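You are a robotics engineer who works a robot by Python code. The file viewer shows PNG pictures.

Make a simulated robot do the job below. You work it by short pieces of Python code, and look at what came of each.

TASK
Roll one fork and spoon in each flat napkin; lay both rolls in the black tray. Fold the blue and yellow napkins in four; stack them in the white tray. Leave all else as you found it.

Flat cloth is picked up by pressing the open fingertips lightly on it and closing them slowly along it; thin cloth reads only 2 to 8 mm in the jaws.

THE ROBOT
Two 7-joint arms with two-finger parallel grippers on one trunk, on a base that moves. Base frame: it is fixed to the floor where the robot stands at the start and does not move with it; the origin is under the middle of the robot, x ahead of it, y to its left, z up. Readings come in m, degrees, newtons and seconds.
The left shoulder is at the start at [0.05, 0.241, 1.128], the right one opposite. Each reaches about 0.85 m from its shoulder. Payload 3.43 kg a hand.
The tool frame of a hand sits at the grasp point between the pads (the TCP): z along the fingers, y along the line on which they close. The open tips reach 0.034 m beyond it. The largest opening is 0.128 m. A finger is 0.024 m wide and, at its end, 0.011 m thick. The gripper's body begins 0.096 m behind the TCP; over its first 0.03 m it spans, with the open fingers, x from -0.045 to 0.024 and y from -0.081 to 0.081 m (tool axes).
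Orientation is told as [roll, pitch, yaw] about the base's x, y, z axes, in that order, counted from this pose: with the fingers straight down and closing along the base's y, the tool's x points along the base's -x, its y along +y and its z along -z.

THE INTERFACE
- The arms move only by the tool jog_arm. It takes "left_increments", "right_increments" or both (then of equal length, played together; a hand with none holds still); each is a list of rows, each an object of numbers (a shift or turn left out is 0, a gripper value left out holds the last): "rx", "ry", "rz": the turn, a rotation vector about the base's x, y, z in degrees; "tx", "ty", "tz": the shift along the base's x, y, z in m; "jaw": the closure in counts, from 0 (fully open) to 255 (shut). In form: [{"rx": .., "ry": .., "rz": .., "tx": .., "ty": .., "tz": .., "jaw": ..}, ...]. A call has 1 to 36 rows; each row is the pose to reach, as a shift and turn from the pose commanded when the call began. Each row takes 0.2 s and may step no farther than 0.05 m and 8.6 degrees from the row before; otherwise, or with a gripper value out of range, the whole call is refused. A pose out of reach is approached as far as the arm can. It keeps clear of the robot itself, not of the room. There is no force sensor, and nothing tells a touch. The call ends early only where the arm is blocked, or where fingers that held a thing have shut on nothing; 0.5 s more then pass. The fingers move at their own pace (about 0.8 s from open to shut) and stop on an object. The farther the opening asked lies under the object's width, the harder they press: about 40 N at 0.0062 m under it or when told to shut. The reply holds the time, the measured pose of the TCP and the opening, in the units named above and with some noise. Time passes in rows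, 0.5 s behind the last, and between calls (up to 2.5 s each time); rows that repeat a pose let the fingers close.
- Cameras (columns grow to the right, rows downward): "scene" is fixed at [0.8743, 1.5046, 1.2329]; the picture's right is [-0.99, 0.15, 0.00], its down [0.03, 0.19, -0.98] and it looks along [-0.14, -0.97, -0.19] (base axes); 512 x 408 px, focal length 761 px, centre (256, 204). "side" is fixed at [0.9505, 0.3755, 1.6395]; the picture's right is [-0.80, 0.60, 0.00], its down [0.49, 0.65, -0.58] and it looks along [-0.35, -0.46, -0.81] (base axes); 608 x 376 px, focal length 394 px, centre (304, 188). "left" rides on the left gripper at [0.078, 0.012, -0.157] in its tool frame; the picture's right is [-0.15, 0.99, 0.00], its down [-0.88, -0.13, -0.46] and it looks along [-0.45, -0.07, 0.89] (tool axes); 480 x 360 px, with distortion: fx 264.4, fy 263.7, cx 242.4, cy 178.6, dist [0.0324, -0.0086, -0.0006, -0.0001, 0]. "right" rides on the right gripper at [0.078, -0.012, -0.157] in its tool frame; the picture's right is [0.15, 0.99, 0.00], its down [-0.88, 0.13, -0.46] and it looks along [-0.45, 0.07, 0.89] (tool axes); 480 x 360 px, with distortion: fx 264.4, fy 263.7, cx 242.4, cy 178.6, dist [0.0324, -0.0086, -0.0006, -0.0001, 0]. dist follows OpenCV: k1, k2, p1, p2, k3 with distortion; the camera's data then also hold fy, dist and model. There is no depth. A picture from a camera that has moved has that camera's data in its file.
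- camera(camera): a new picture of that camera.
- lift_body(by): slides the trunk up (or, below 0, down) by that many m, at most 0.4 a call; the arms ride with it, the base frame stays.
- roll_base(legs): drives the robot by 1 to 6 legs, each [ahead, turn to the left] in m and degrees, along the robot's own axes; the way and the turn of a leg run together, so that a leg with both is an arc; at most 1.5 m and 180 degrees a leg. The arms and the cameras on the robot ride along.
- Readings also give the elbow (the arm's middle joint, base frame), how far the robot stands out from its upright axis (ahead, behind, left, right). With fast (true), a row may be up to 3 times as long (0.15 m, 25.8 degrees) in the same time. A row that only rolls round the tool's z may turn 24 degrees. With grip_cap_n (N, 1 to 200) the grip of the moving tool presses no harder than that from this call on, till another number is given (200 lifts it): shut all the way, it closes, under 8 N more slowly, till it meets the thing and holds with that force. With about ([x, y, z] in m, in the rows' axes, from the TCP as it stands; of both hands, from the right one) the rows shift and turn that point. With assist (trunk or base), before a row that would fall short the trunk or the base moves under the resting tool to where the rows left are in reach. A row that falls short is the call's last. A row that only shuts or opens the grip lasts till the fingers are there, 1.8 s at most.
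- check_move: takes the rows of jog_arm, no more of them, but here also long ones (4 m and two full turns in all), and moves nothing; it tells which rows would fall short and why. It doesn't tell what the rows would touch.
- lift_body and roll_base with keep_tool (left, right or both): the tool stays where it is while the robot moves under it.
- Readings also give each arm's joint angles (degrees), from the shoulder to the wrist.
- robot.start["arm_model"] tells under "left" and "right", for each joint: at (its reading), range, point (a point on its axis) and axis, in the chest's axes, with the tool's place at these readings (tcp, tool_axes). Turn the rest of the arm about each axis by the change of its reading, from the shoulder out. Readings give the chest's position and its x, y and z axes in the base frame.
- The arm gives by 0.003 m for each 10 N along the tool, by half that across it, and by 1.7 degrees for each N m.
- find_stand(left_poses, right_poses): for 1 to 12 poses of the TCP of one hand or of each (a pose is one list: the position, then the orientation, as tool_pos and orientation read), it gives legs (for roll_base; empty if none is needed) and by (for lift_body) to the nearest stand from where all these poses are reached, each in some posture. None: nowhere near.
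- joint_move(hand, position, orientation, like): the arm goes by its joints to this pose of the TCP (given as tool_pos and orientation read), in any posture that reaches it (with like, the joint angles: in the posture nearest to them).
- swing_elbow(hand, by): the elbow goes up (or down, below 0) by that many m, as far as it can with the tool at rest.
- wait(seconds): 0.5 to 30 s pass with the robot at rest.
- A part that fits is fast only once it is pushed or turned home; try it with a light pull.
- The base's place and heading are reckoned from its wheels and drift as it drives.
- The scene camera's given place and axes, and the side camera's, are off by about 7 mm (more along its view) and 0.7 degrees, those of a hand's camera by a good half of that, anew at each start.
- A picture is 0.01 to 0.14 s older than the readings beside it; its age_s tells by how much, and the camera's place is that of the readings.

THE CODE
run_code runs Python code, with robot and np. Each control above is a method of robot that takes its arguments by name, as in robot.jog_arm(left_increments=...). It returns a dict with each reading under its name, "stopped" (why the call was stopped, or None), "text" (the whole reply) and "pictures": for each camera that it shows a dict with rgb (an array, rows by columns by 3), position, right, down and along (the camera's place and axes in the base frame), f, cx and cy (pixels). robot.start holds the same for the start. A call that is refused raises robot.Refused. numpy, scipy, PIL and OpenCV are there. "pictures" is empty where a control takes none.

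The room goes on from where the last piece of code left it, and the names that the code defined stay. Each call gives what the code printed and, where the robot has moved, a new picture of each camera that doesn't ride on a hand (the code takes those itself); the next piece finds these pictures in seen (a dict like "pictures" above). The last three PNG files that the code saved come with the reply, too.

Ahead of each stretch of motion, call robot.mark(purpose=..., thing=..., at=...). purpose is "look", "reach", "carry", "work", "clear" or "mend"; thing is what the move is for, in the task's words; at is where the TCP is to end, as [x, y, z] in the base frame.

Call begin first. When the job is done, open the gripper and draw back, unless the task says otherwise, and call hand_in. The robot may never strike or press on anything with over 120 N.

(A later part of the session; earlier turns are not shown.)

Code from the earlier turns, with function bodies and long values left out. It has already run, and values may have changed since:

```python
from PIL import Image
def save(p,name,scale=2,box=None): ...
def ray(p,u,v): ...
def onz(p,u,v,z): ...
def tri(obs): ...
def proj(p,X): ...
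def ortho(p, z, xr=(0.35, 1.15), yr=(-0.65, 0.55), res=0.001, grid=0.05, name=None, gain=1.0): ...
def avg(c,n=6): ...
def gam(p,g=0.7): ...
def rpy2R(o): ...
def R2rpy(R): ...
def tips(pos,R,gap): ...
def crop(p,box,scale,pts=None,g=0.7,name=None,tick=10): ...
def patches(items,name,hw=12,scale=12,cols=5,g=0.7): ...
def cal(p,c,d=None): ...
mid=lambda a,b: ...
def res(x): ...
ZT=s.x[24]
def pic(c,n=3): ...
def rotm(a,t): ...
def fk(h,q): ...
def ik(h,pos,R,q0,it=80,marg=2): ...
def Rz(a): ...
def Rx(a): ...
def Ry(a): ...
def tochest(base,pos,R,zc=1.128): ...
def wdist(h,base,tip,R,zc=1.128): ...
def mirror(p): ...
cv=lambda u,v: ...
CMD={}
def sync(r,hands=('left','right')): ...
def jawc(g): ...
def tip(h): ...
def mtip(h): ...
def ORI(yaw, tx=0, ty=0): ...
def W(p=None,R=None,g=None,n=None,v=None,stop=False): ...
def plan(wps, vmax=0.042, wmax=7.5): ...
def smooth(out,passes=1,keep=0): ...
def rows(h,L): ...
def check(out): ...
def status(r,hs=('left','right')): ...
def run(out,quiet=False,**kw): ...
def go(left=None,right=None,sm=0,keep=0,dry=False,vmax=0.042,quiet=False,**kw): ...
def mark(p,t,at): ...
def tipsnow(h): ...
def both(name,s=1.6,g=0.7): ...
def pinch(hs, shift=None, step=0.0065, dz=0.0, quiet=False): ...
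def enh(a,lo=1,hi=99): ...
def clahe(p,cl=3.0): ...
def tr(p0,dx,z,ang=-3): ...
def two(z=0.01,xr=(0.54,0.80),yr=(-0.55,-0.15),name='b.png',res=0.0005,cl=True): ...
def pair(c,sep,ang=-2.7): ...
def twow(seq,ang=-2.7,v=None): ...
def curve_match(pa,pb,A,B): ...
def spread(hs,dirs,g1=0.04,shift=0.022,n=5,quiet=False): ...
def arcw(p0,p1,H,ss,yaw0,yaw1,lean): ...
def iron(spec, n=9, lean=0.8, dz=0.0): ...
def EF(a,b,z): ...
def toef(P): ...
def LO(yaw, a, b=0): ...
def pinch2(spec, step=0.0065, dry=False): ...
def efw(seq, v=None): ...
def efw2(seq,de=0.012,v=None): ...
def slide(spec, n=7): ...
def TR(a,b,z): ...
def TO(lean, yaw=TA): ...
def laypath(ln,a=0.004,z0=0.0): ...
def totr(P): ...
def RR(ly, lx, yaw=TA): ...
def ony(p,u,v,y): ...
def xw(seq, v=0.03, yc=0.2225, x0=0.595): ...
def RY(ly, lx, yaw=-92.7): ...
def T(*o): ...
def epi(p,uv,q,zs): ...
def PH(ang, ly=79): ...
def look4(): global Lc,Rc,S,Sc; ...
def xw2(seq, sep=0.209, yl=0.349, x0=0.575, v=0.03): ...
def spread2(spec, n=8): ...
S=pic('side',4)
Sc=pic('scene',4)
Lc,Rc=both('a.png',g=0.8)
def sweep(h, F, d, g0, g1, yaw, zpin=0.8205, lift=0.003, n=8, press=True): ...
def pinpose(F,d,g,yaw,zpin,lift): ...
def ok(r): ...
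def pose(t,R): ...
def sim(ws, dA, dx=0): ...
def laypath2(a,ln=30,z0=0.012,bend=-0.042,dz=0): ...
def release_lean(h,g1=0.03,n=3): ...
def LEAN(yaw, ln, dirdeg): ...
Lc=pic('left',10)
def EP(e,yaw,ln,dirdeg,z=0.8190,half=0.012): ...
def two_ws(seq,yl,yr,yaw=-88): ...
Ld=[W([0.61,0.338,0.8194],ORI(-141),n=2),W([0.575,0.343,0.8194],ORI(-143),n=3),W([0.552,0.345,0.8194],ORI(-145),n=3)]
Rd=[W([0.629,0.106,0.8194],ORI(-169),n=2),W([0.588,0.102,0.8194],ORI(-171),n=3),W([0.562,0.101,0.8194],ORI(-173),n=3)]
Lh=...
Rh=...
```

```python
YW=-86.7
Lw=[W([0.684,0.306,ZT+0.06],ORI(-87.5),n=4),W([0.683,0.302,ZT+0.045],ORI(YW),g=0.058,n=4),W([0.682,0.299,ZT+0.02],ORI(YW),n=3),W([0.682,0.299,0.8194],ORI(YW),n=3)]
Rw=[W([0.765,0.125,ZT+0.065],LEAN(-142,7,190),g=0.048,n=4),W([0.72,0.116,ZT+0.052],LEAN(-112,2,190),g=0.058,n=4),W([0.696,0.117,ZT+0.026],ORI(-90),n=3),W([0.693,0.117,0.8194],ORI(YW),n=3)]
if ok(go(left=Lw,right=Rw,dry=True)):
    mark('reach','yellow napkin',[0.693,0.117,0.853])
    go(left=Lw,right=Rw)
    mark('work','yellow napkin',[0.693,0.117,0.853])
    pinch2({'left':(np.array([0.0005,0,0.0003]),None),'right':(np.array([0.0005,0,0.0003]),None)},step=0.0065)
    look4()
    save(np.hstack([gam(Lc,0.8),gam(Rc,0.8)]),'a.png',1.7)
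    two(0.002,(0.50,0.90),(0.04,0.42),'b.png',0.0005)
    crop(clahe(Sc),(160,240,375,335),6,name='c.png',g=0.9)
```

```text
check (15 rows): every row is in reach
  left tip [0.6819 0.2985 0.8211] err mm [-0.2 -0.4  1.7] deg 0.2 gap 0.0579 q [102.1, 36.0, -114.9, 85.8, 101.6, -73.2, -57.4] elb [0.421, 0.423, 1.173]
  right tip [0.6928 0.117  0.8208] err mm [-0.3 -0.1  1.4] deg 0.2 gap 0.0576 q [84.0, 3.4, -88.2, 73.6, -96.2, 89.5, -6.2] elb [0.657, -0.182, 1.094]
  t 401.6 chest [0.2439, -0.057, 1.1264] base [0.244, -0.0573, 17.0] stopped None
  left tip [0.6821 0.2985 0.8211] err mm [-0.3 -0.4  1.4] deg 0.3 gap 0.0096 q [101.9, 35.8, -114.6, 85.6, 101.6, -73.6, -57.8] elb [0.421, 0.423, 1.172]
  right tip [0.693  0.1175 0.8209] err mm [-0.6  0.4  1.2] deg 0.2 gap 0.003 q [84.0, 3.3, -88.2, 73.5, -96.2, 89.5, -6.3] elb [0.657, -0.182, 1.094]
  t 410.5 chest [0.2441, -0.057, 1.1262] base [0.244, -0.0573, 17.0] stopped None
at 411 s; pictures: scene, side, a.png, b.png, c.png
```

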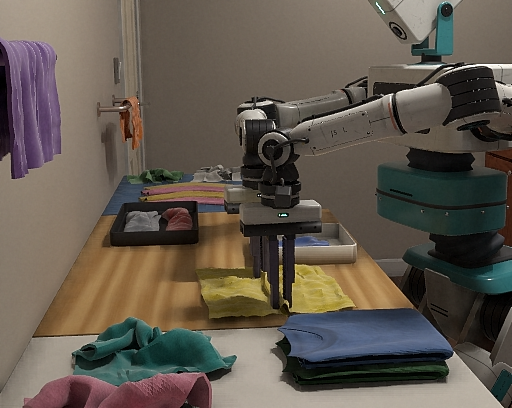

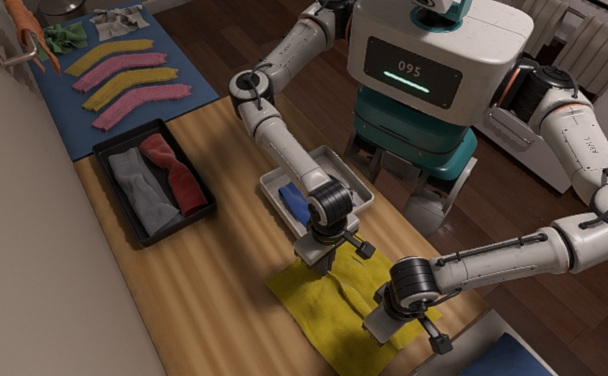

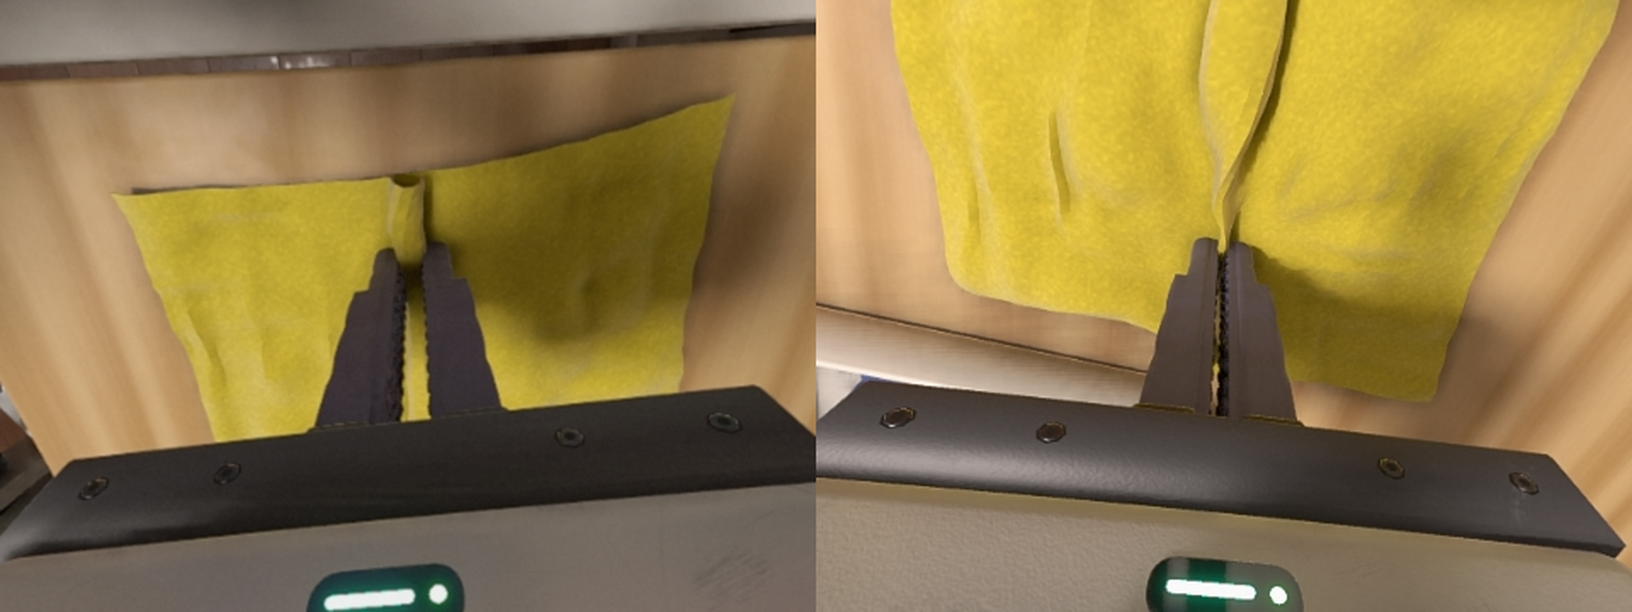

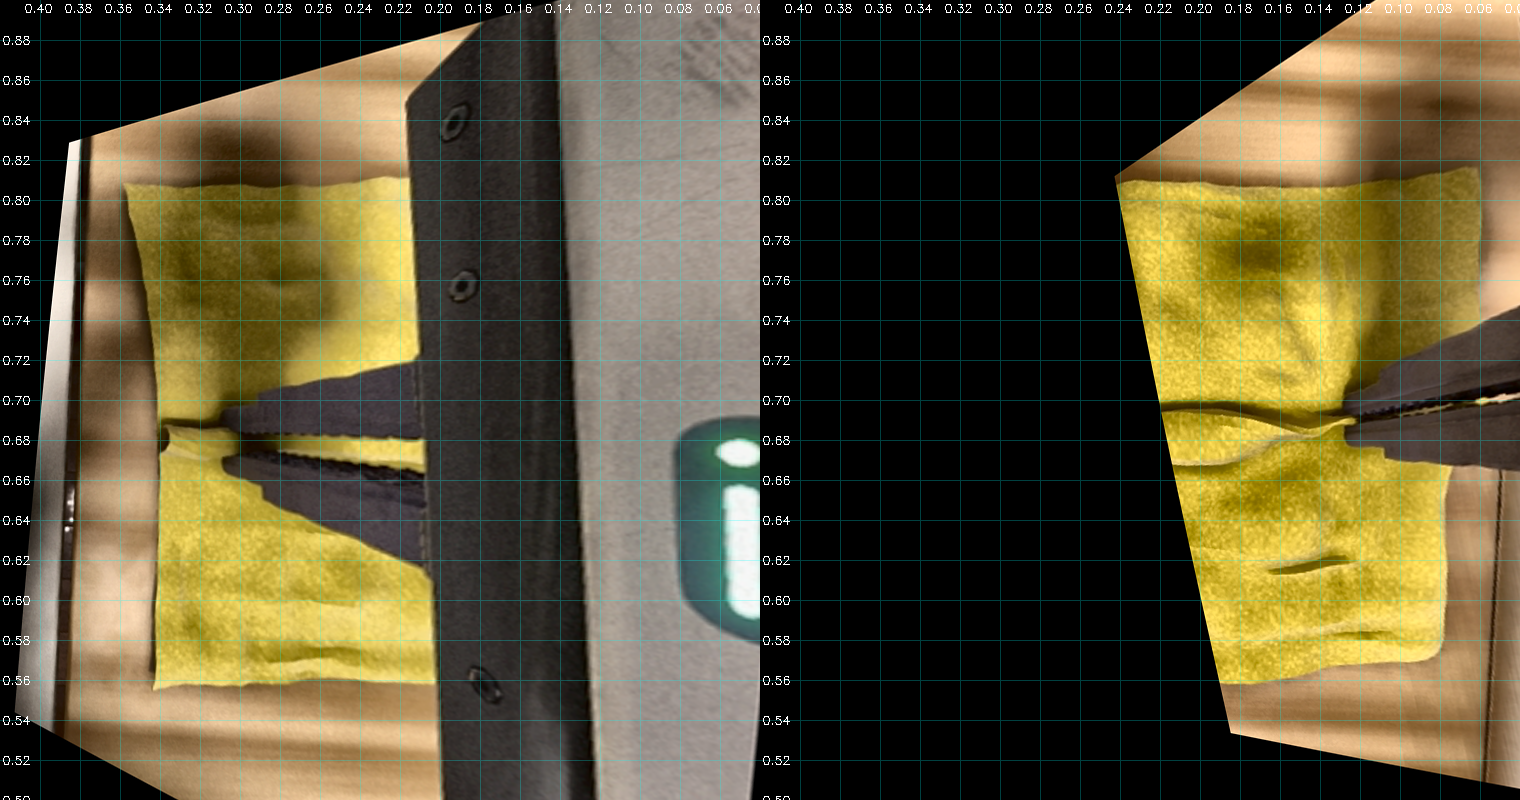

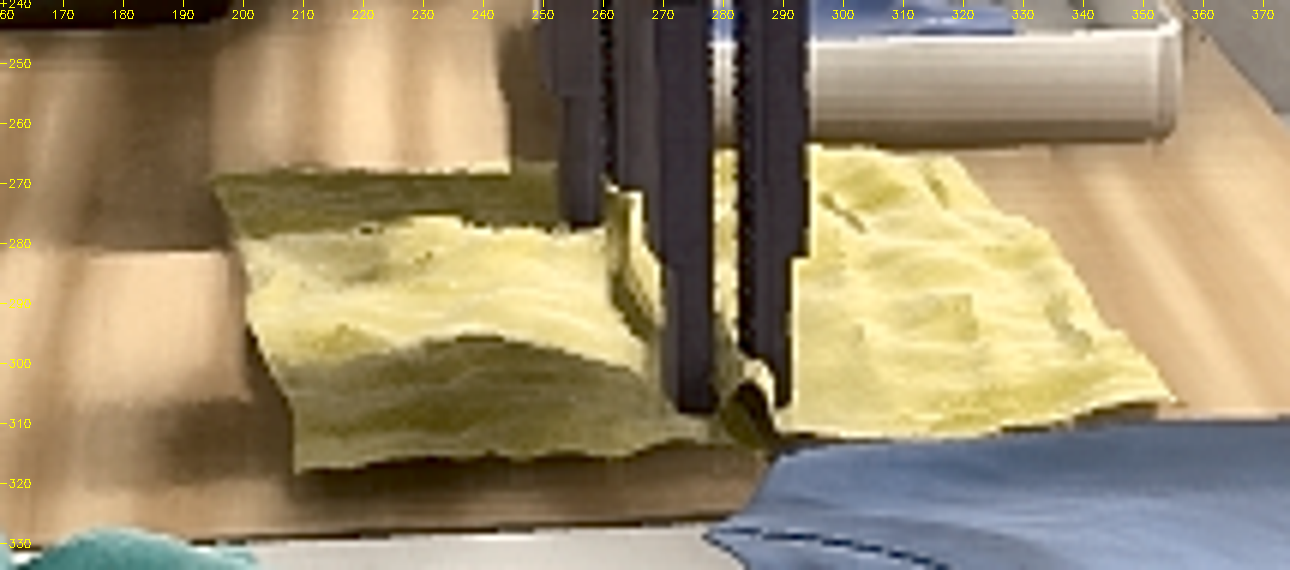

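```python
crop(clahe(Lc),(200,85,280,185),10,name='c.png',g=0.8)
def hw(seq,yl=0.299,yr=0.116,dxr=0.011):
    return [W([x,yl,ZT+z],ORI(YW,ln),n=n) for x,z,ln,n in seq],[W([x+dxr,yr,ZT+z],ORI(YW,ln),n=n) for x,z,ln,n in seq]
full=[(0.680,0.012,0,2),(0.667,0.045,0,3),(0.635,0.09,0,3),(0.59,0.128,0,3),(0.545,0.142,0,3),(0.525,0.135,0,2),(0.575,0.108,8,3),(0.615,0.072,17,3),(0.642,0.04,25,3),(0.657,0.02,30,3),(0.672,0.009,30,3)]
Lw,Rw=hw(full);go(left=Lw,right=Rw,dry=True)
Lw,Rw=hw(full[:2])
mark('work','yellow napkin',[0.683,0.116,0.858])
go(left=Lw,right=Rw)
look4()
save(np.hstack([gam(Lc,0.8),gam(Rc,0.8)]),'a.png',1.7)
crop(clahe(Sc),(190,220,375,335),6,name='b.png',g=0.9)
```

```text
check (31 rows): every row is in reach
  left tip [0.6666 0.2991 0.8644] err mm [-0.3  0.2 -0. ] deg 0.2 gap 0.0093 q [107.7, 38.7, -114.2, 90.3, 104.1, -77.5, -56.6] elb [0.404, 0.431, 1.195]
  right tip [0.6783 0.1157 0.8647] err mm [ 0.2 -0.4  0.3] deg 0.2 gap 0.0021 q [87.9, 4.0, -85.5, 77.7, -93.1, 93.6, -2.9] elb [0.66, -0.185, 1.116]
  t 412.0 chest [0.2445, -0.0568, 1.126] base [0.244, -0.0573, 17.0] stopped None
at 412 s; pictures: scene, side, c.png, a.png, b.png
```

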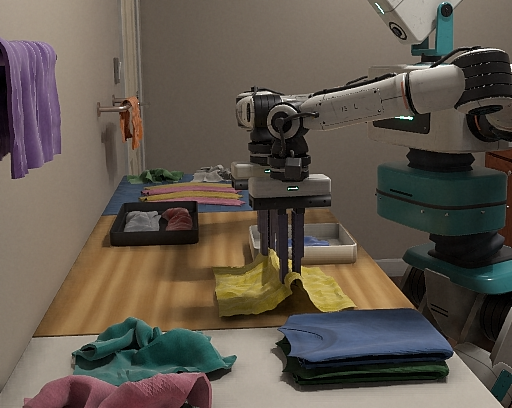

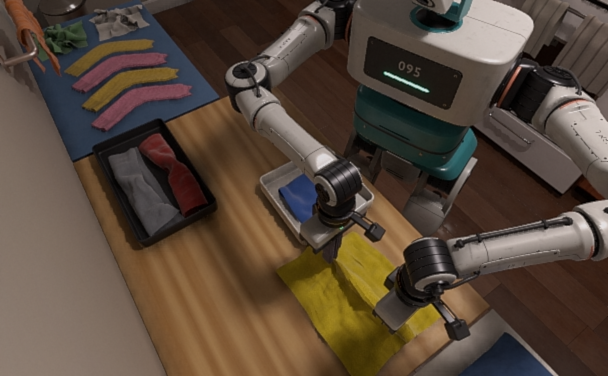

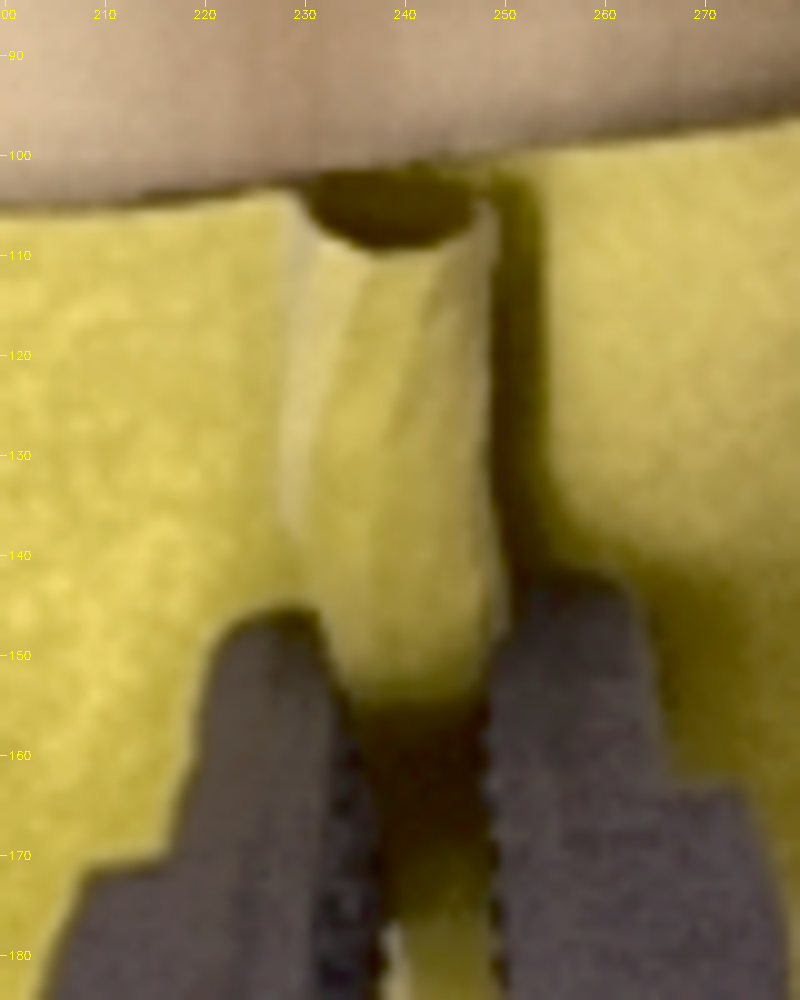

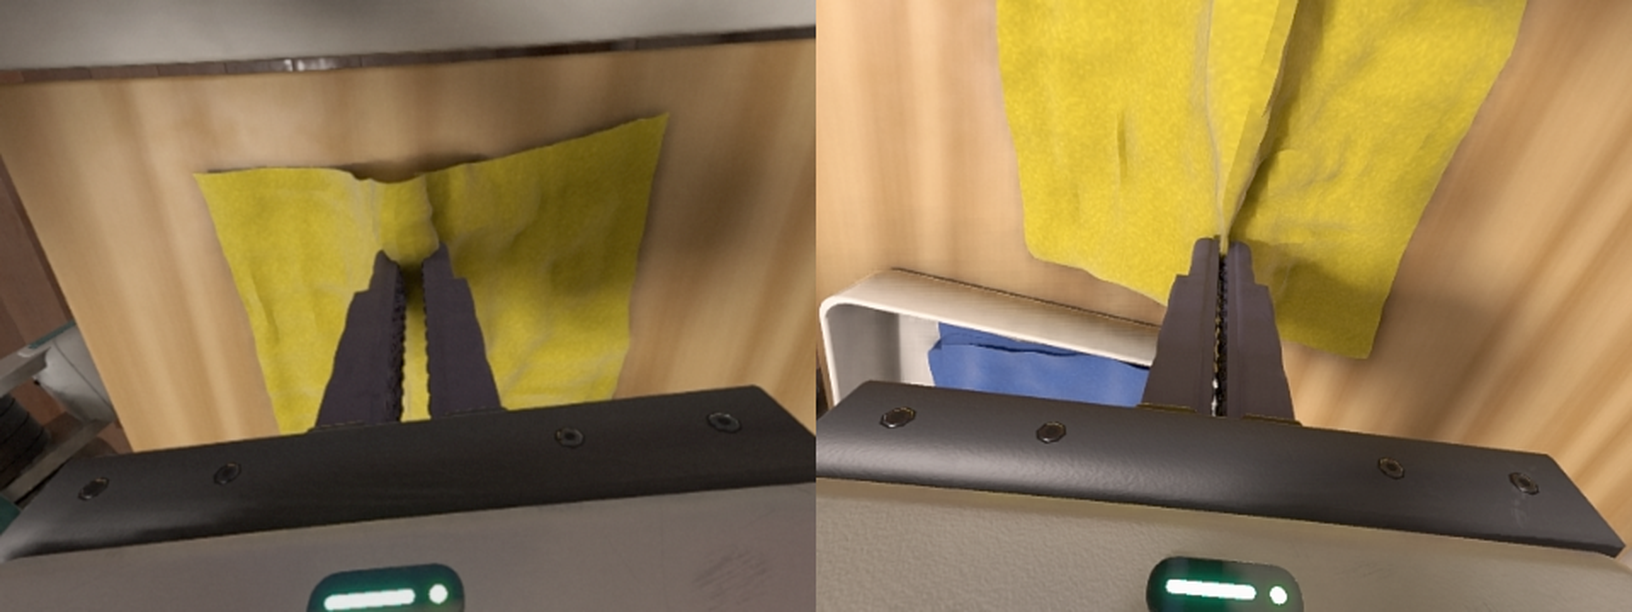

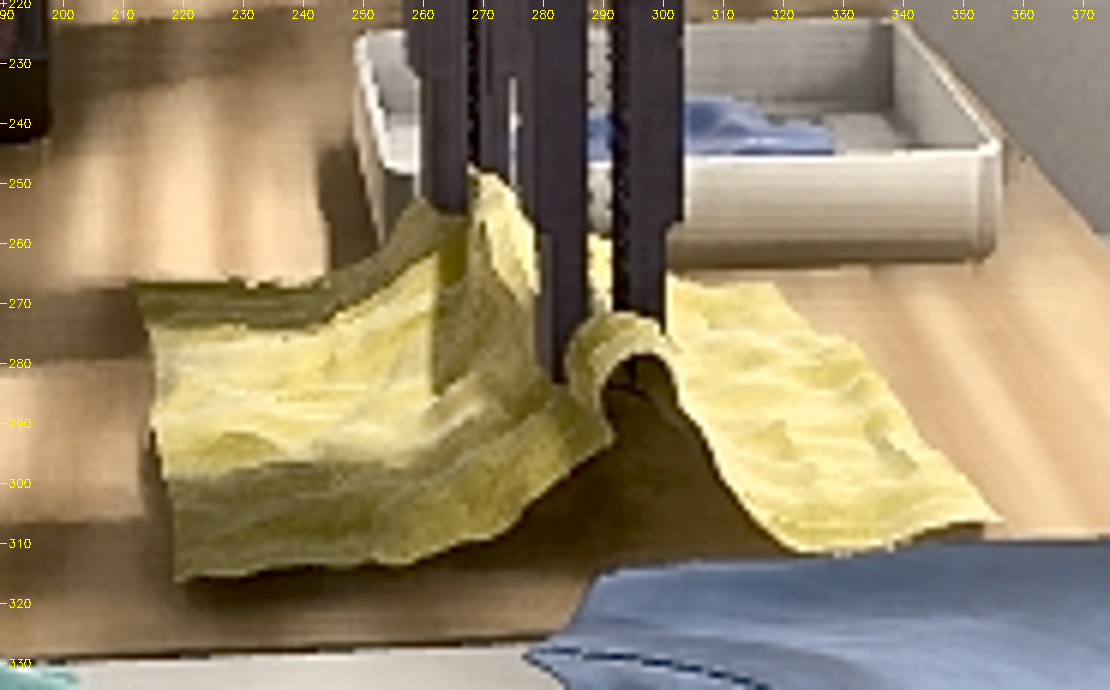

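```python
Lw,Rw=hw([(0.64,0.09,0,3),(0.595,0.13,0,3),(0.555,0.147,0,3),(0.53,0.147,0,3)])
if ok(go(left=Lw,right=Rw,sm=1,dry=True)):
    go(left=Lw,right=Rw,sm=1)
    look4()
    save(np.hstack([gam(Lc,0.8),gam(Rc,0.8)]),'a.png',1.7)
    crop(clahe(Sc),(290,170,430,325),6.5,name='b.png',g=0.9)
    crop(clahe(S),(340,160,500,330),6,name='c.png',g=0.9)
```

```text
check (12 rows): every row is in reach
  left tip [0.5296 0.2988 0.9665] err mm [-0.3 -0.1  0.1] deg 0.2 gap 0.0093 q [125.1, 59.3, -109.4, 118.8, 110.7, -91.7, -47.0] elb [0.288, 0.477, 1.221]
  right tip [0.5409 0.1161 0.9663] err mm [-0.2  0.  -0.1] deg 0.2 gap 0.0021 q [99.7, -1.0, -79.0, 95.1, -79.4, 99.6, 21.5] elb [0.646, -0.161, 1.182]
  t 414.8 chest [0.2444, -0.0567, 1.1257] base [0.244, -0.0573, 17.0] stopped None
at 417 s; pictures: scene, side, a.png, b.png, c.png
```

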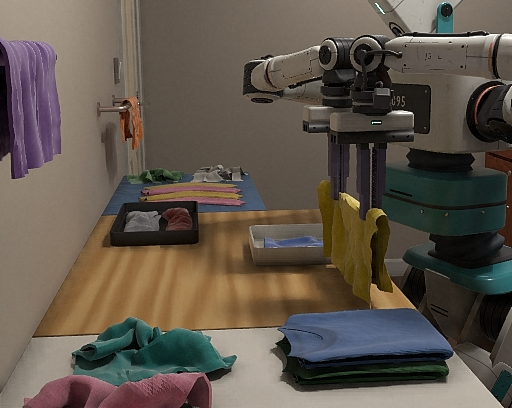

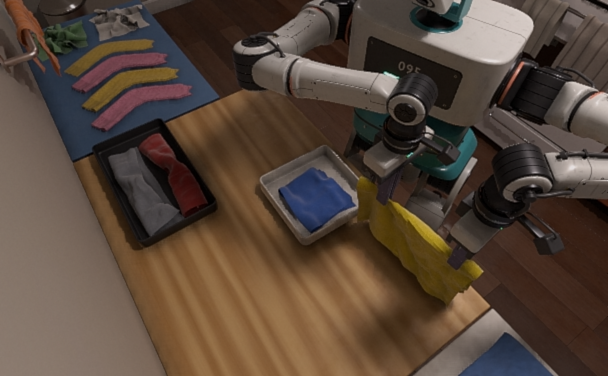

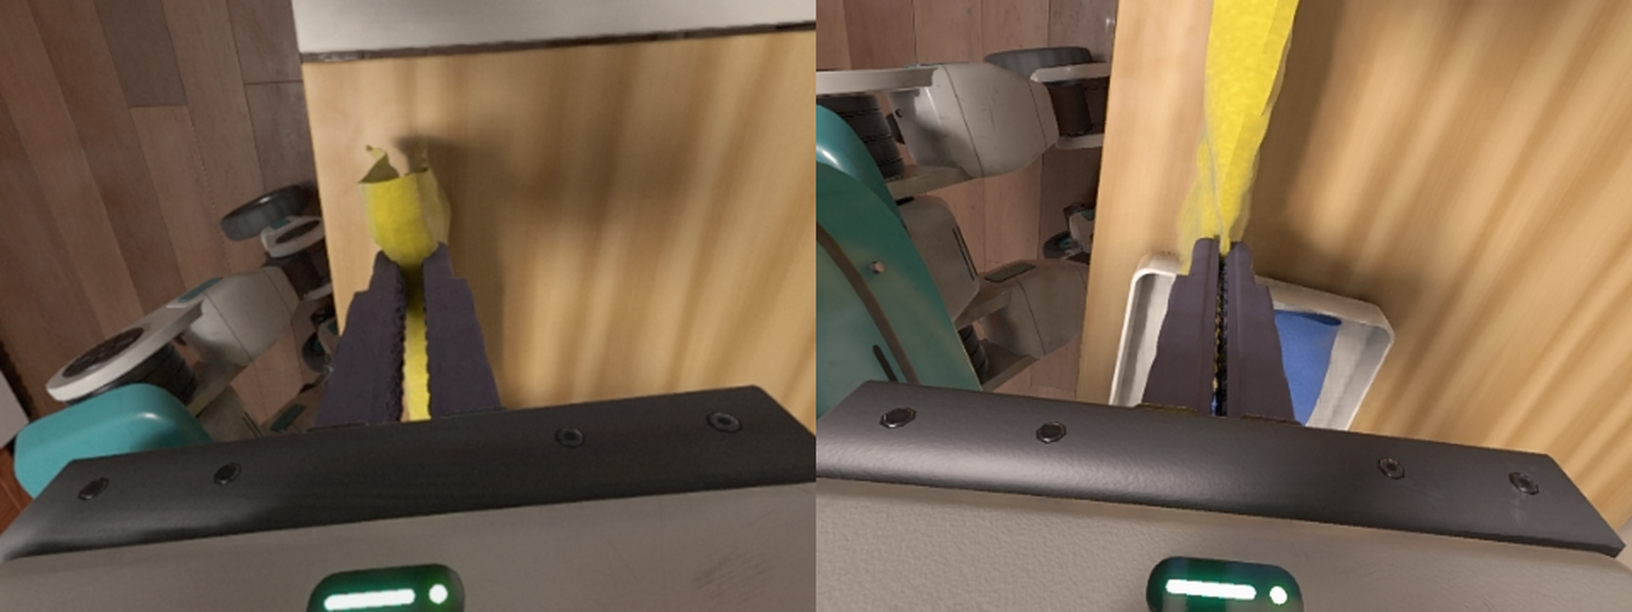

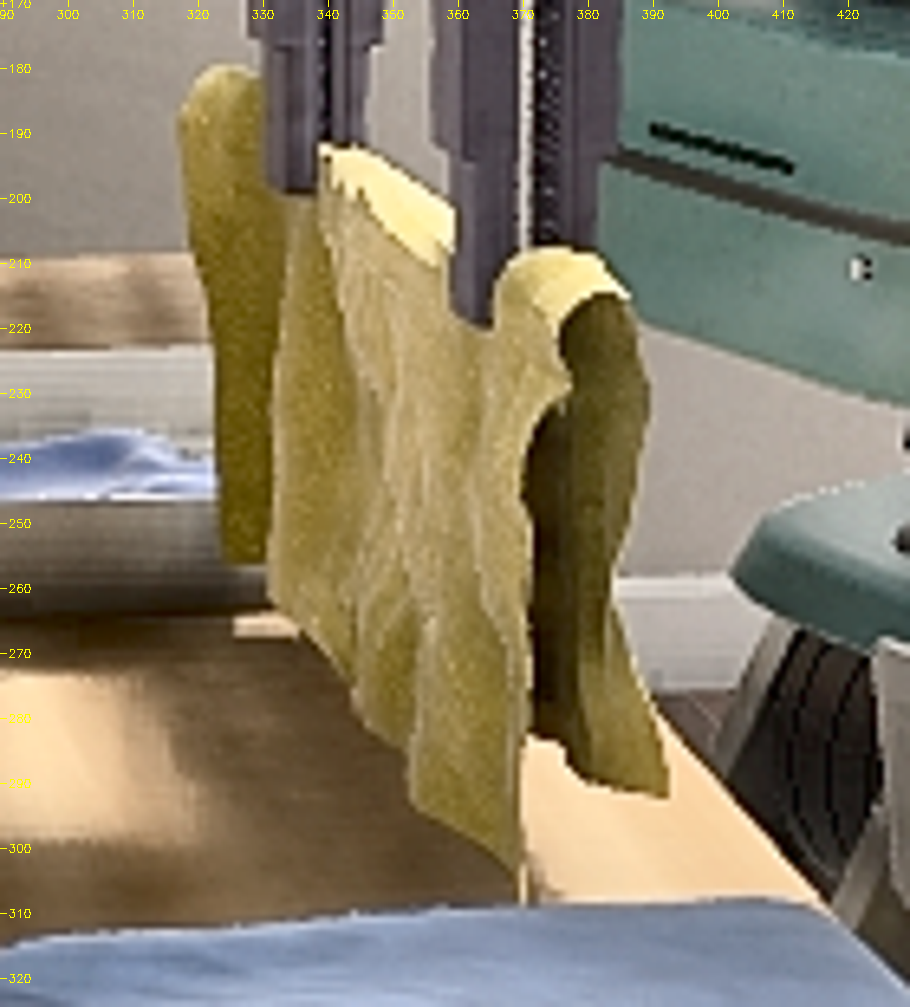

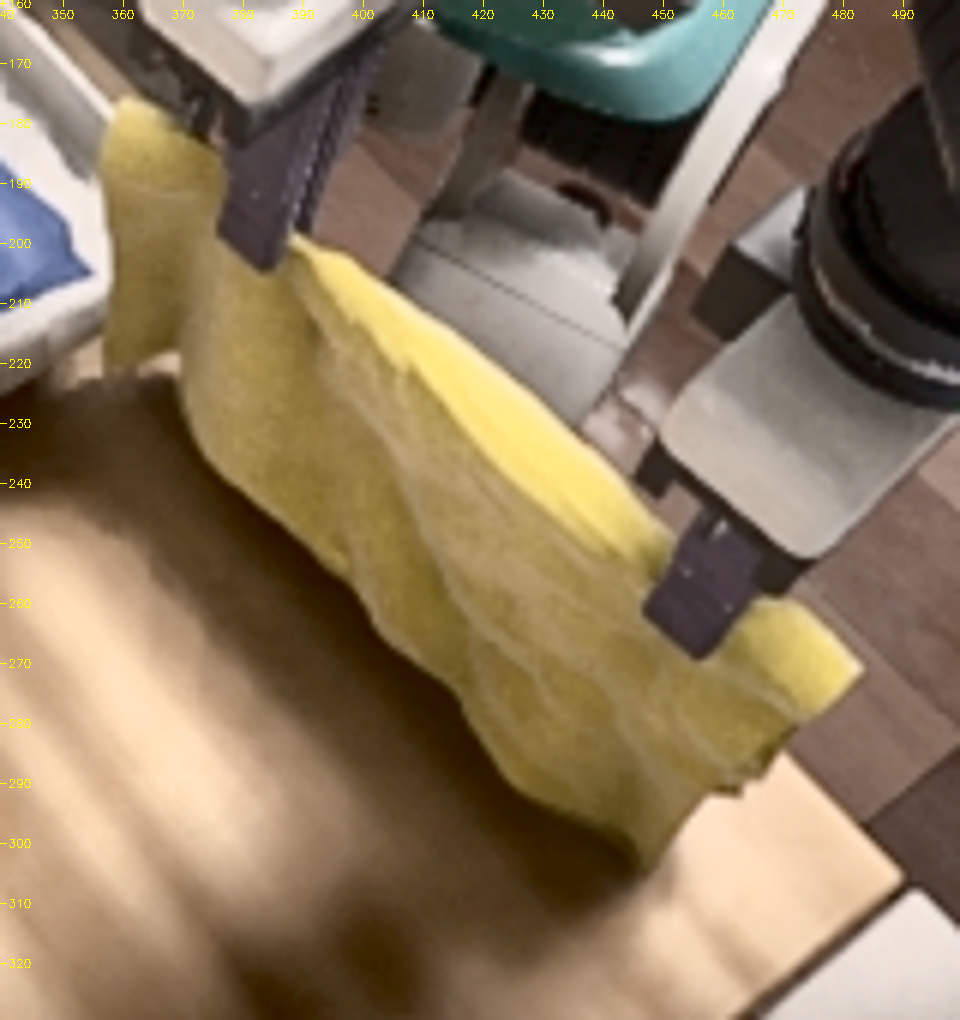

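```python
for ln in (30,27,24):
    Lw,Rw=hw([(0.553,0.134,2,2),(0.588,0.11,8,3),(0.622,0.077,ln*0.55,3),(0.648,0.044,ln*0.8,3),(0.663,0.022,ln*0.95,3),(0.679,0.011,ln,3)],yl=0.305,yr=0.122,dxr=0.008)
    if ok(go(left=Lw,right=Rw,sm=1,dry=True)): break
print(ln)
go(left=Lw,right=Rw,sm=1)
look4()
save(np.hstack([gam(Lc,0.8),gam(Rc,0.8)]),'a.png',1.7)
crop(clahe(Sc),(225,235,385,325),7.5,name='b.png',g=0.9)
Image.fromarray(np.hstack([ortho(clahe(p),ZT+0.004,xr=(0.50,0.76),yr=(0.03,0.40),res=0.0005,grid=0.02) for p in (Lc,S)])).save('c.png')
```

```text
check (17 rows): every row is in reach
30
  left tip [0.6791 0.3048 0.8307] err mm [-0.  -0.2  0.3] deg 0.3 gap 0.009 q [89.5, 5.1, -116.2, 24.2, 114.1, -108.8, -86.6] elb [0.517, 0.287, 1.114]
  right tip [0.6869 0.1218 0.8301] err mm [-0.1 -0.1 -0.3] deg 0.2 gap 0.0021 q [82.7, -15.7, -83.7, 16.5, -77.0, 105.2, -42.1] elb [0.611, -0.09, 1.09]
  t 420.9 chest [0.2444, -0.0568, 1.1252] base [0.244, -0.0573, 17.0] stopped None
at 421 s; pictures: scene, side, a.png, b.png, c.png
```

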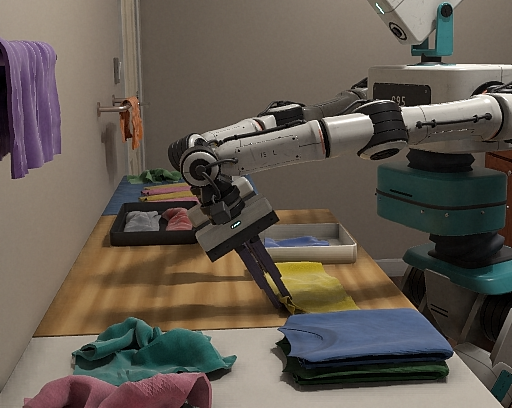

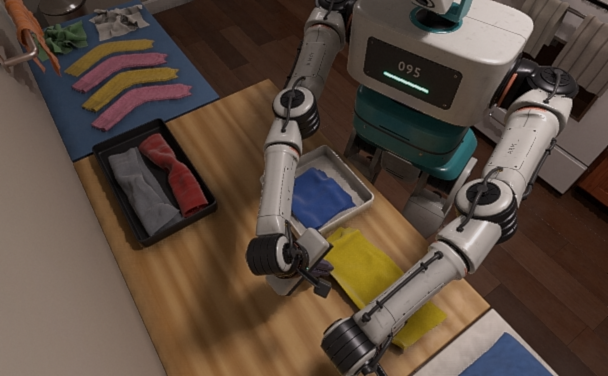

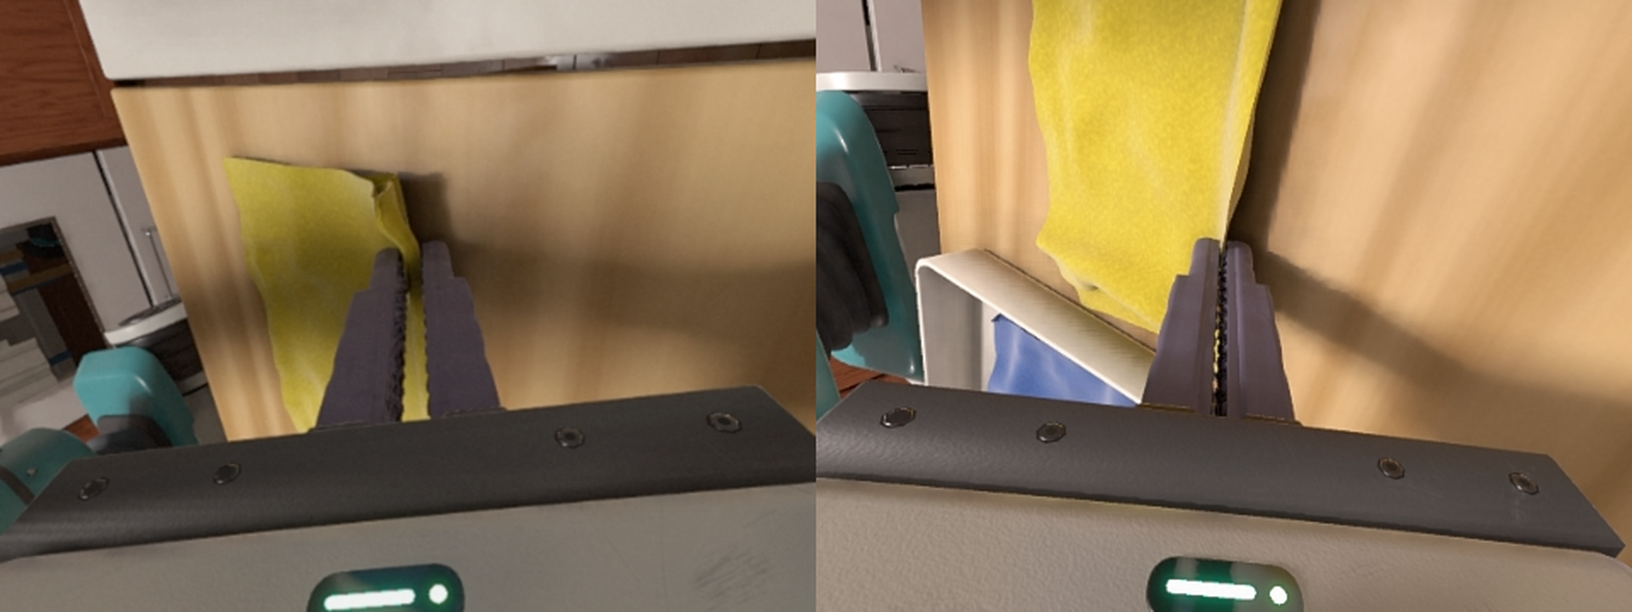

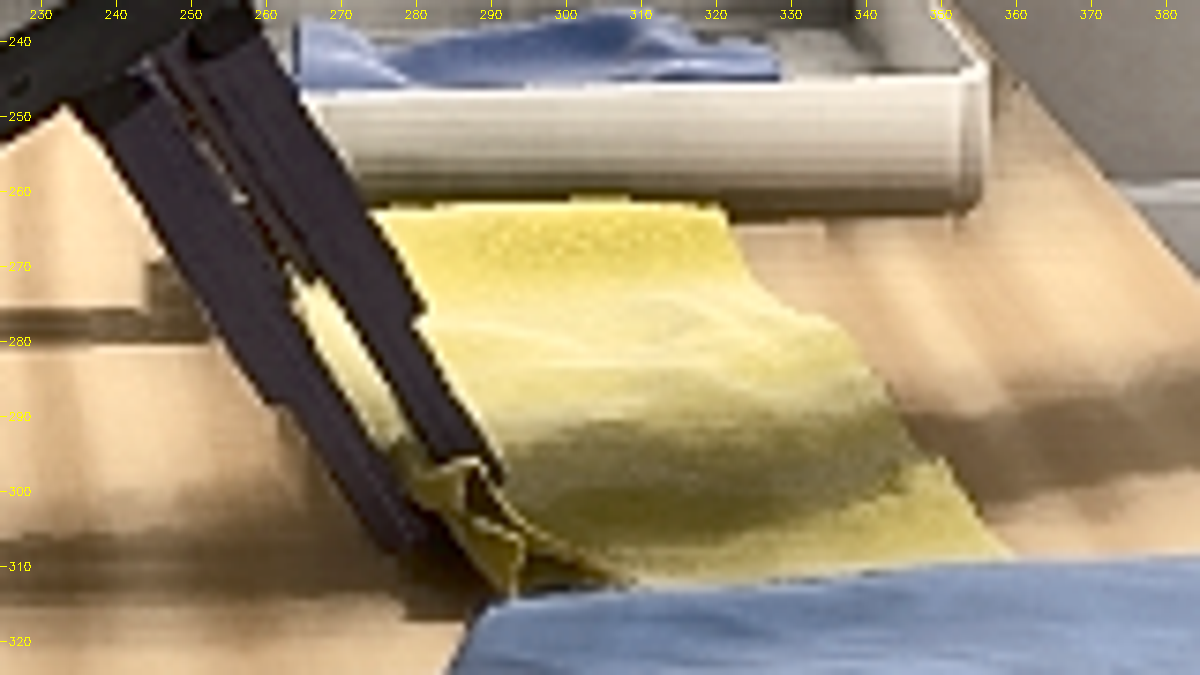

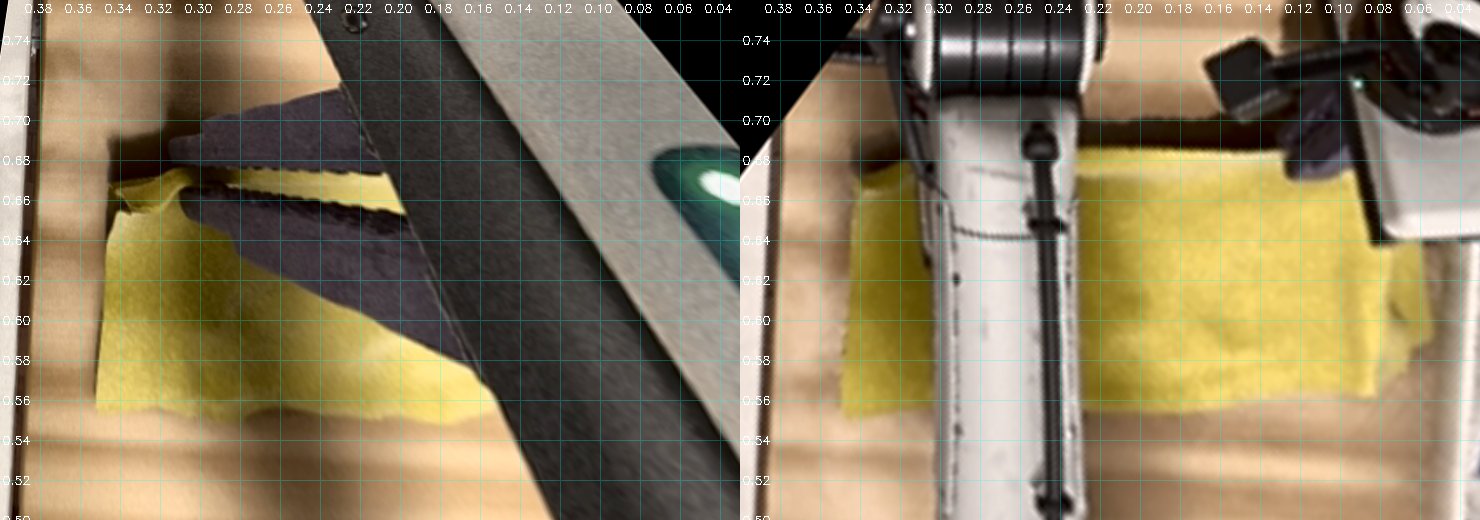

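```python
Rc=pic('right',10);Lc=pic('left',10);S=pic('side',10)
crop(clahe(Rc),(110,90,240,220),8,name='a.png',g=1.0)
crop(clahe(Lc),(115,70,265,190),8,name='b.png',g=1.0)
crop(clahe(S),(315,215,395,275),13,name='c.png',g=1.0)
```

```text
at 421 s; pictures: a.png, b.png, c.png
```

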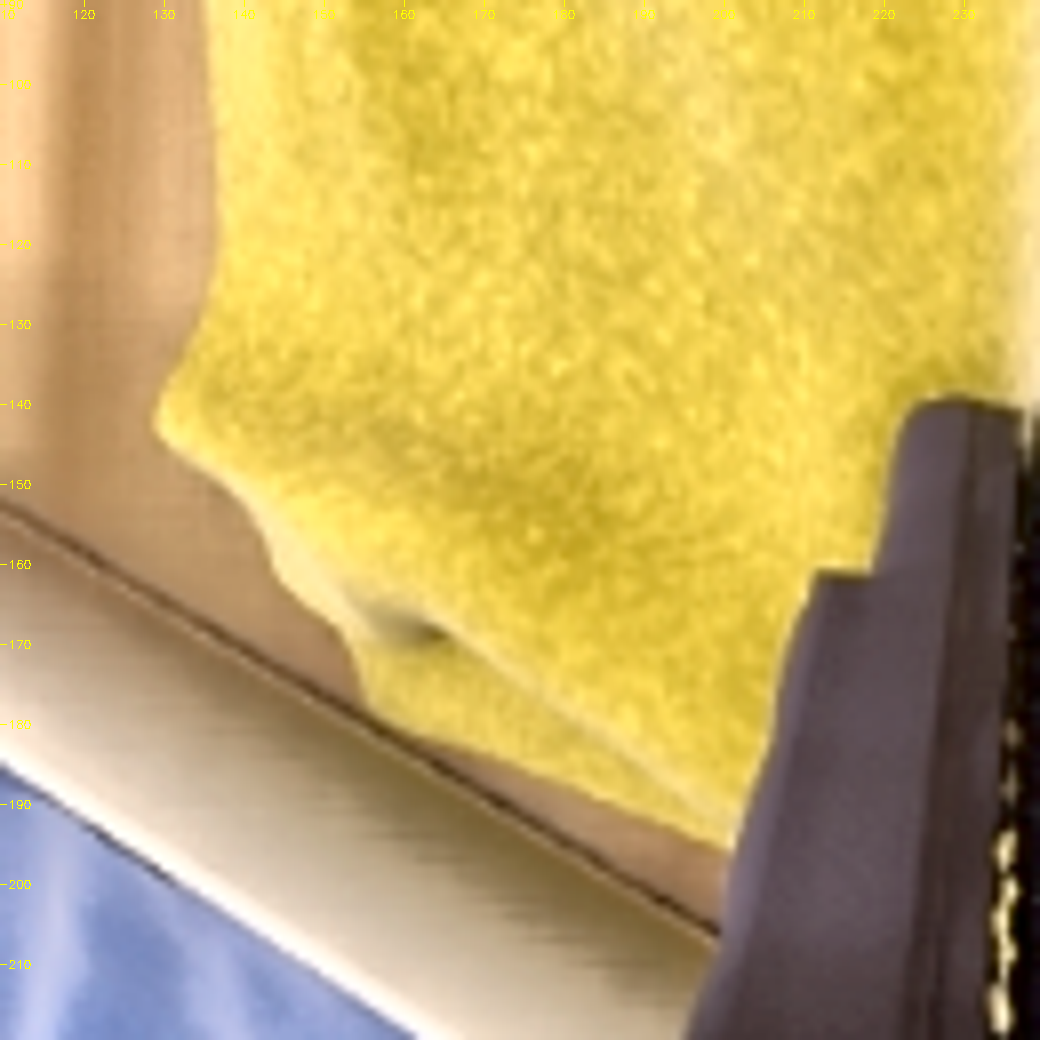

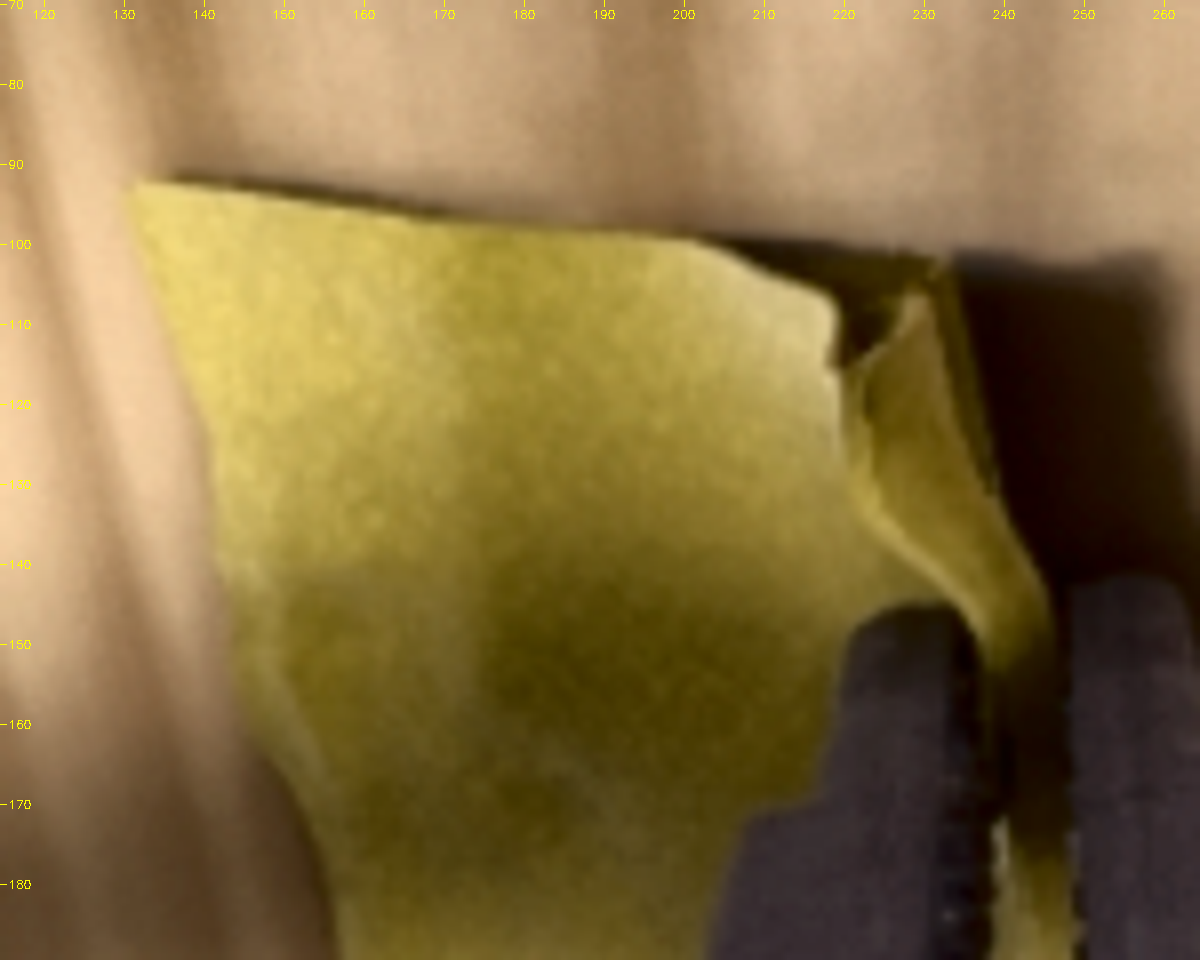

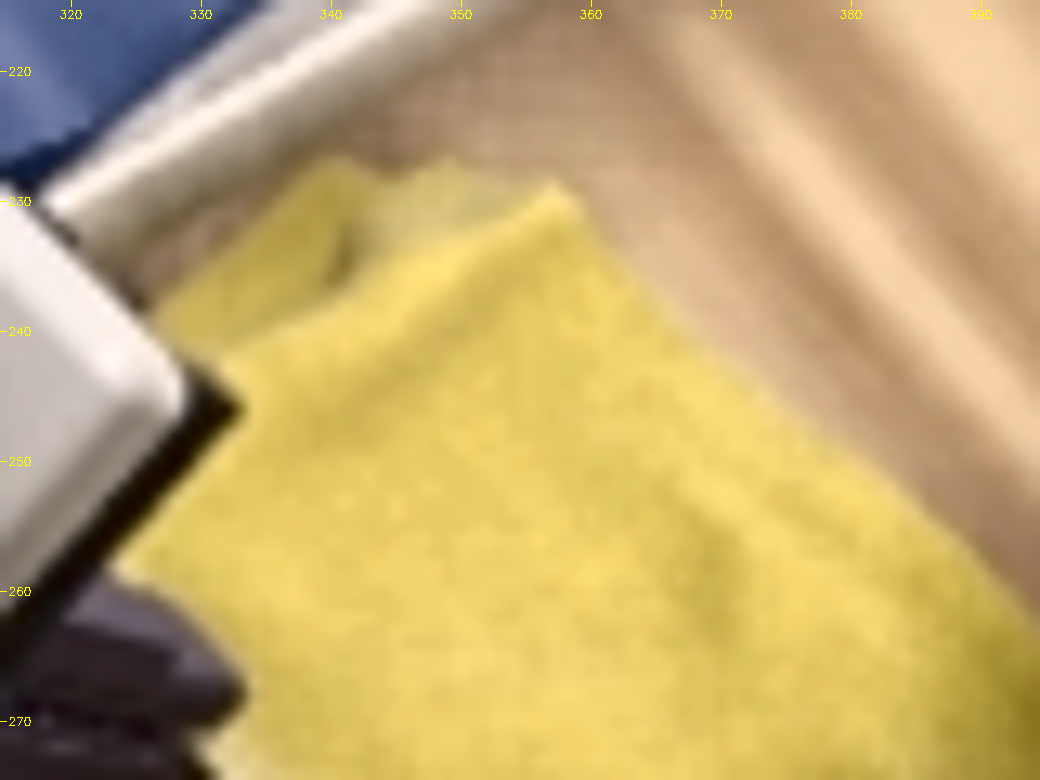

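```python
out={}
for h in ('left','right'):
    L,te=release_lean(h,0.028)
    sv=dict(CMD[h]);CMD[h].update(p=L[-1][0],R=L[-1][1],jaw=L[-1][2])
    o=plan({h:[W(te,ORI(YW,30),n=1),W(te+[0.012,0,0.005],ORI(YW,23),n=2),W(te+[0.024,0,0.02],ORI(YW,13),n=3),W(te+[0.012,0,0.05],ORI(YW,2),n=3)]})
    CMD[h].update(sv);out[h]=L+o[h];print(te)
if ok(check(out)):
    mark('clear','yellow napkin',out['right'][-1][0])
    run(out)
    look4()
    save(np.hstack([gam(Lc,0.9),gam(Rc,0.9)]),'a.png',1.7)
    crop(clahe(Sc),(225,235,385,325),7.5,name='b.png',g=0.9)
    Image.fromarray(np.hstack([ortho(clahe(p),ZT+0.004,xr=(0.50,0.76),yr=(0.03,0.40),res=0.0005,grid=0.02) for p in (Lc,Rc)])).save('c.png')
```

```text
[0.6708 0.3045 0.8352]
[0.6758 0.1213 0.8369]
check (12 rows): every row is in reach
  left tip [0.683  0.3045 0.8847] err mm [ 0.3  0.  -0.5] deg 0.2 gap 0.0282 q [109.4, 34.6, -115.0, 82.4, 108.7, -80.9, -61.1] elb [0.418, 0.416, 1.206]
  right tip [0.6875 0.1213 0.887 ] err mm [-0.4 -0.1  0.1] deg 0.2 gap 0.0279 q [91.8, 2.5, -86.6, 71.9, -87.4, 93.8, -7.0] elb [0.657, -0.177, 1.136]
  t 424.3 chest [0.2446, -0.0566, 1.1255] base [0.244, -0.0573, 17.0] stopped None
at 424 s; pictures: scene, side, a.png, b.png, c.png
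```

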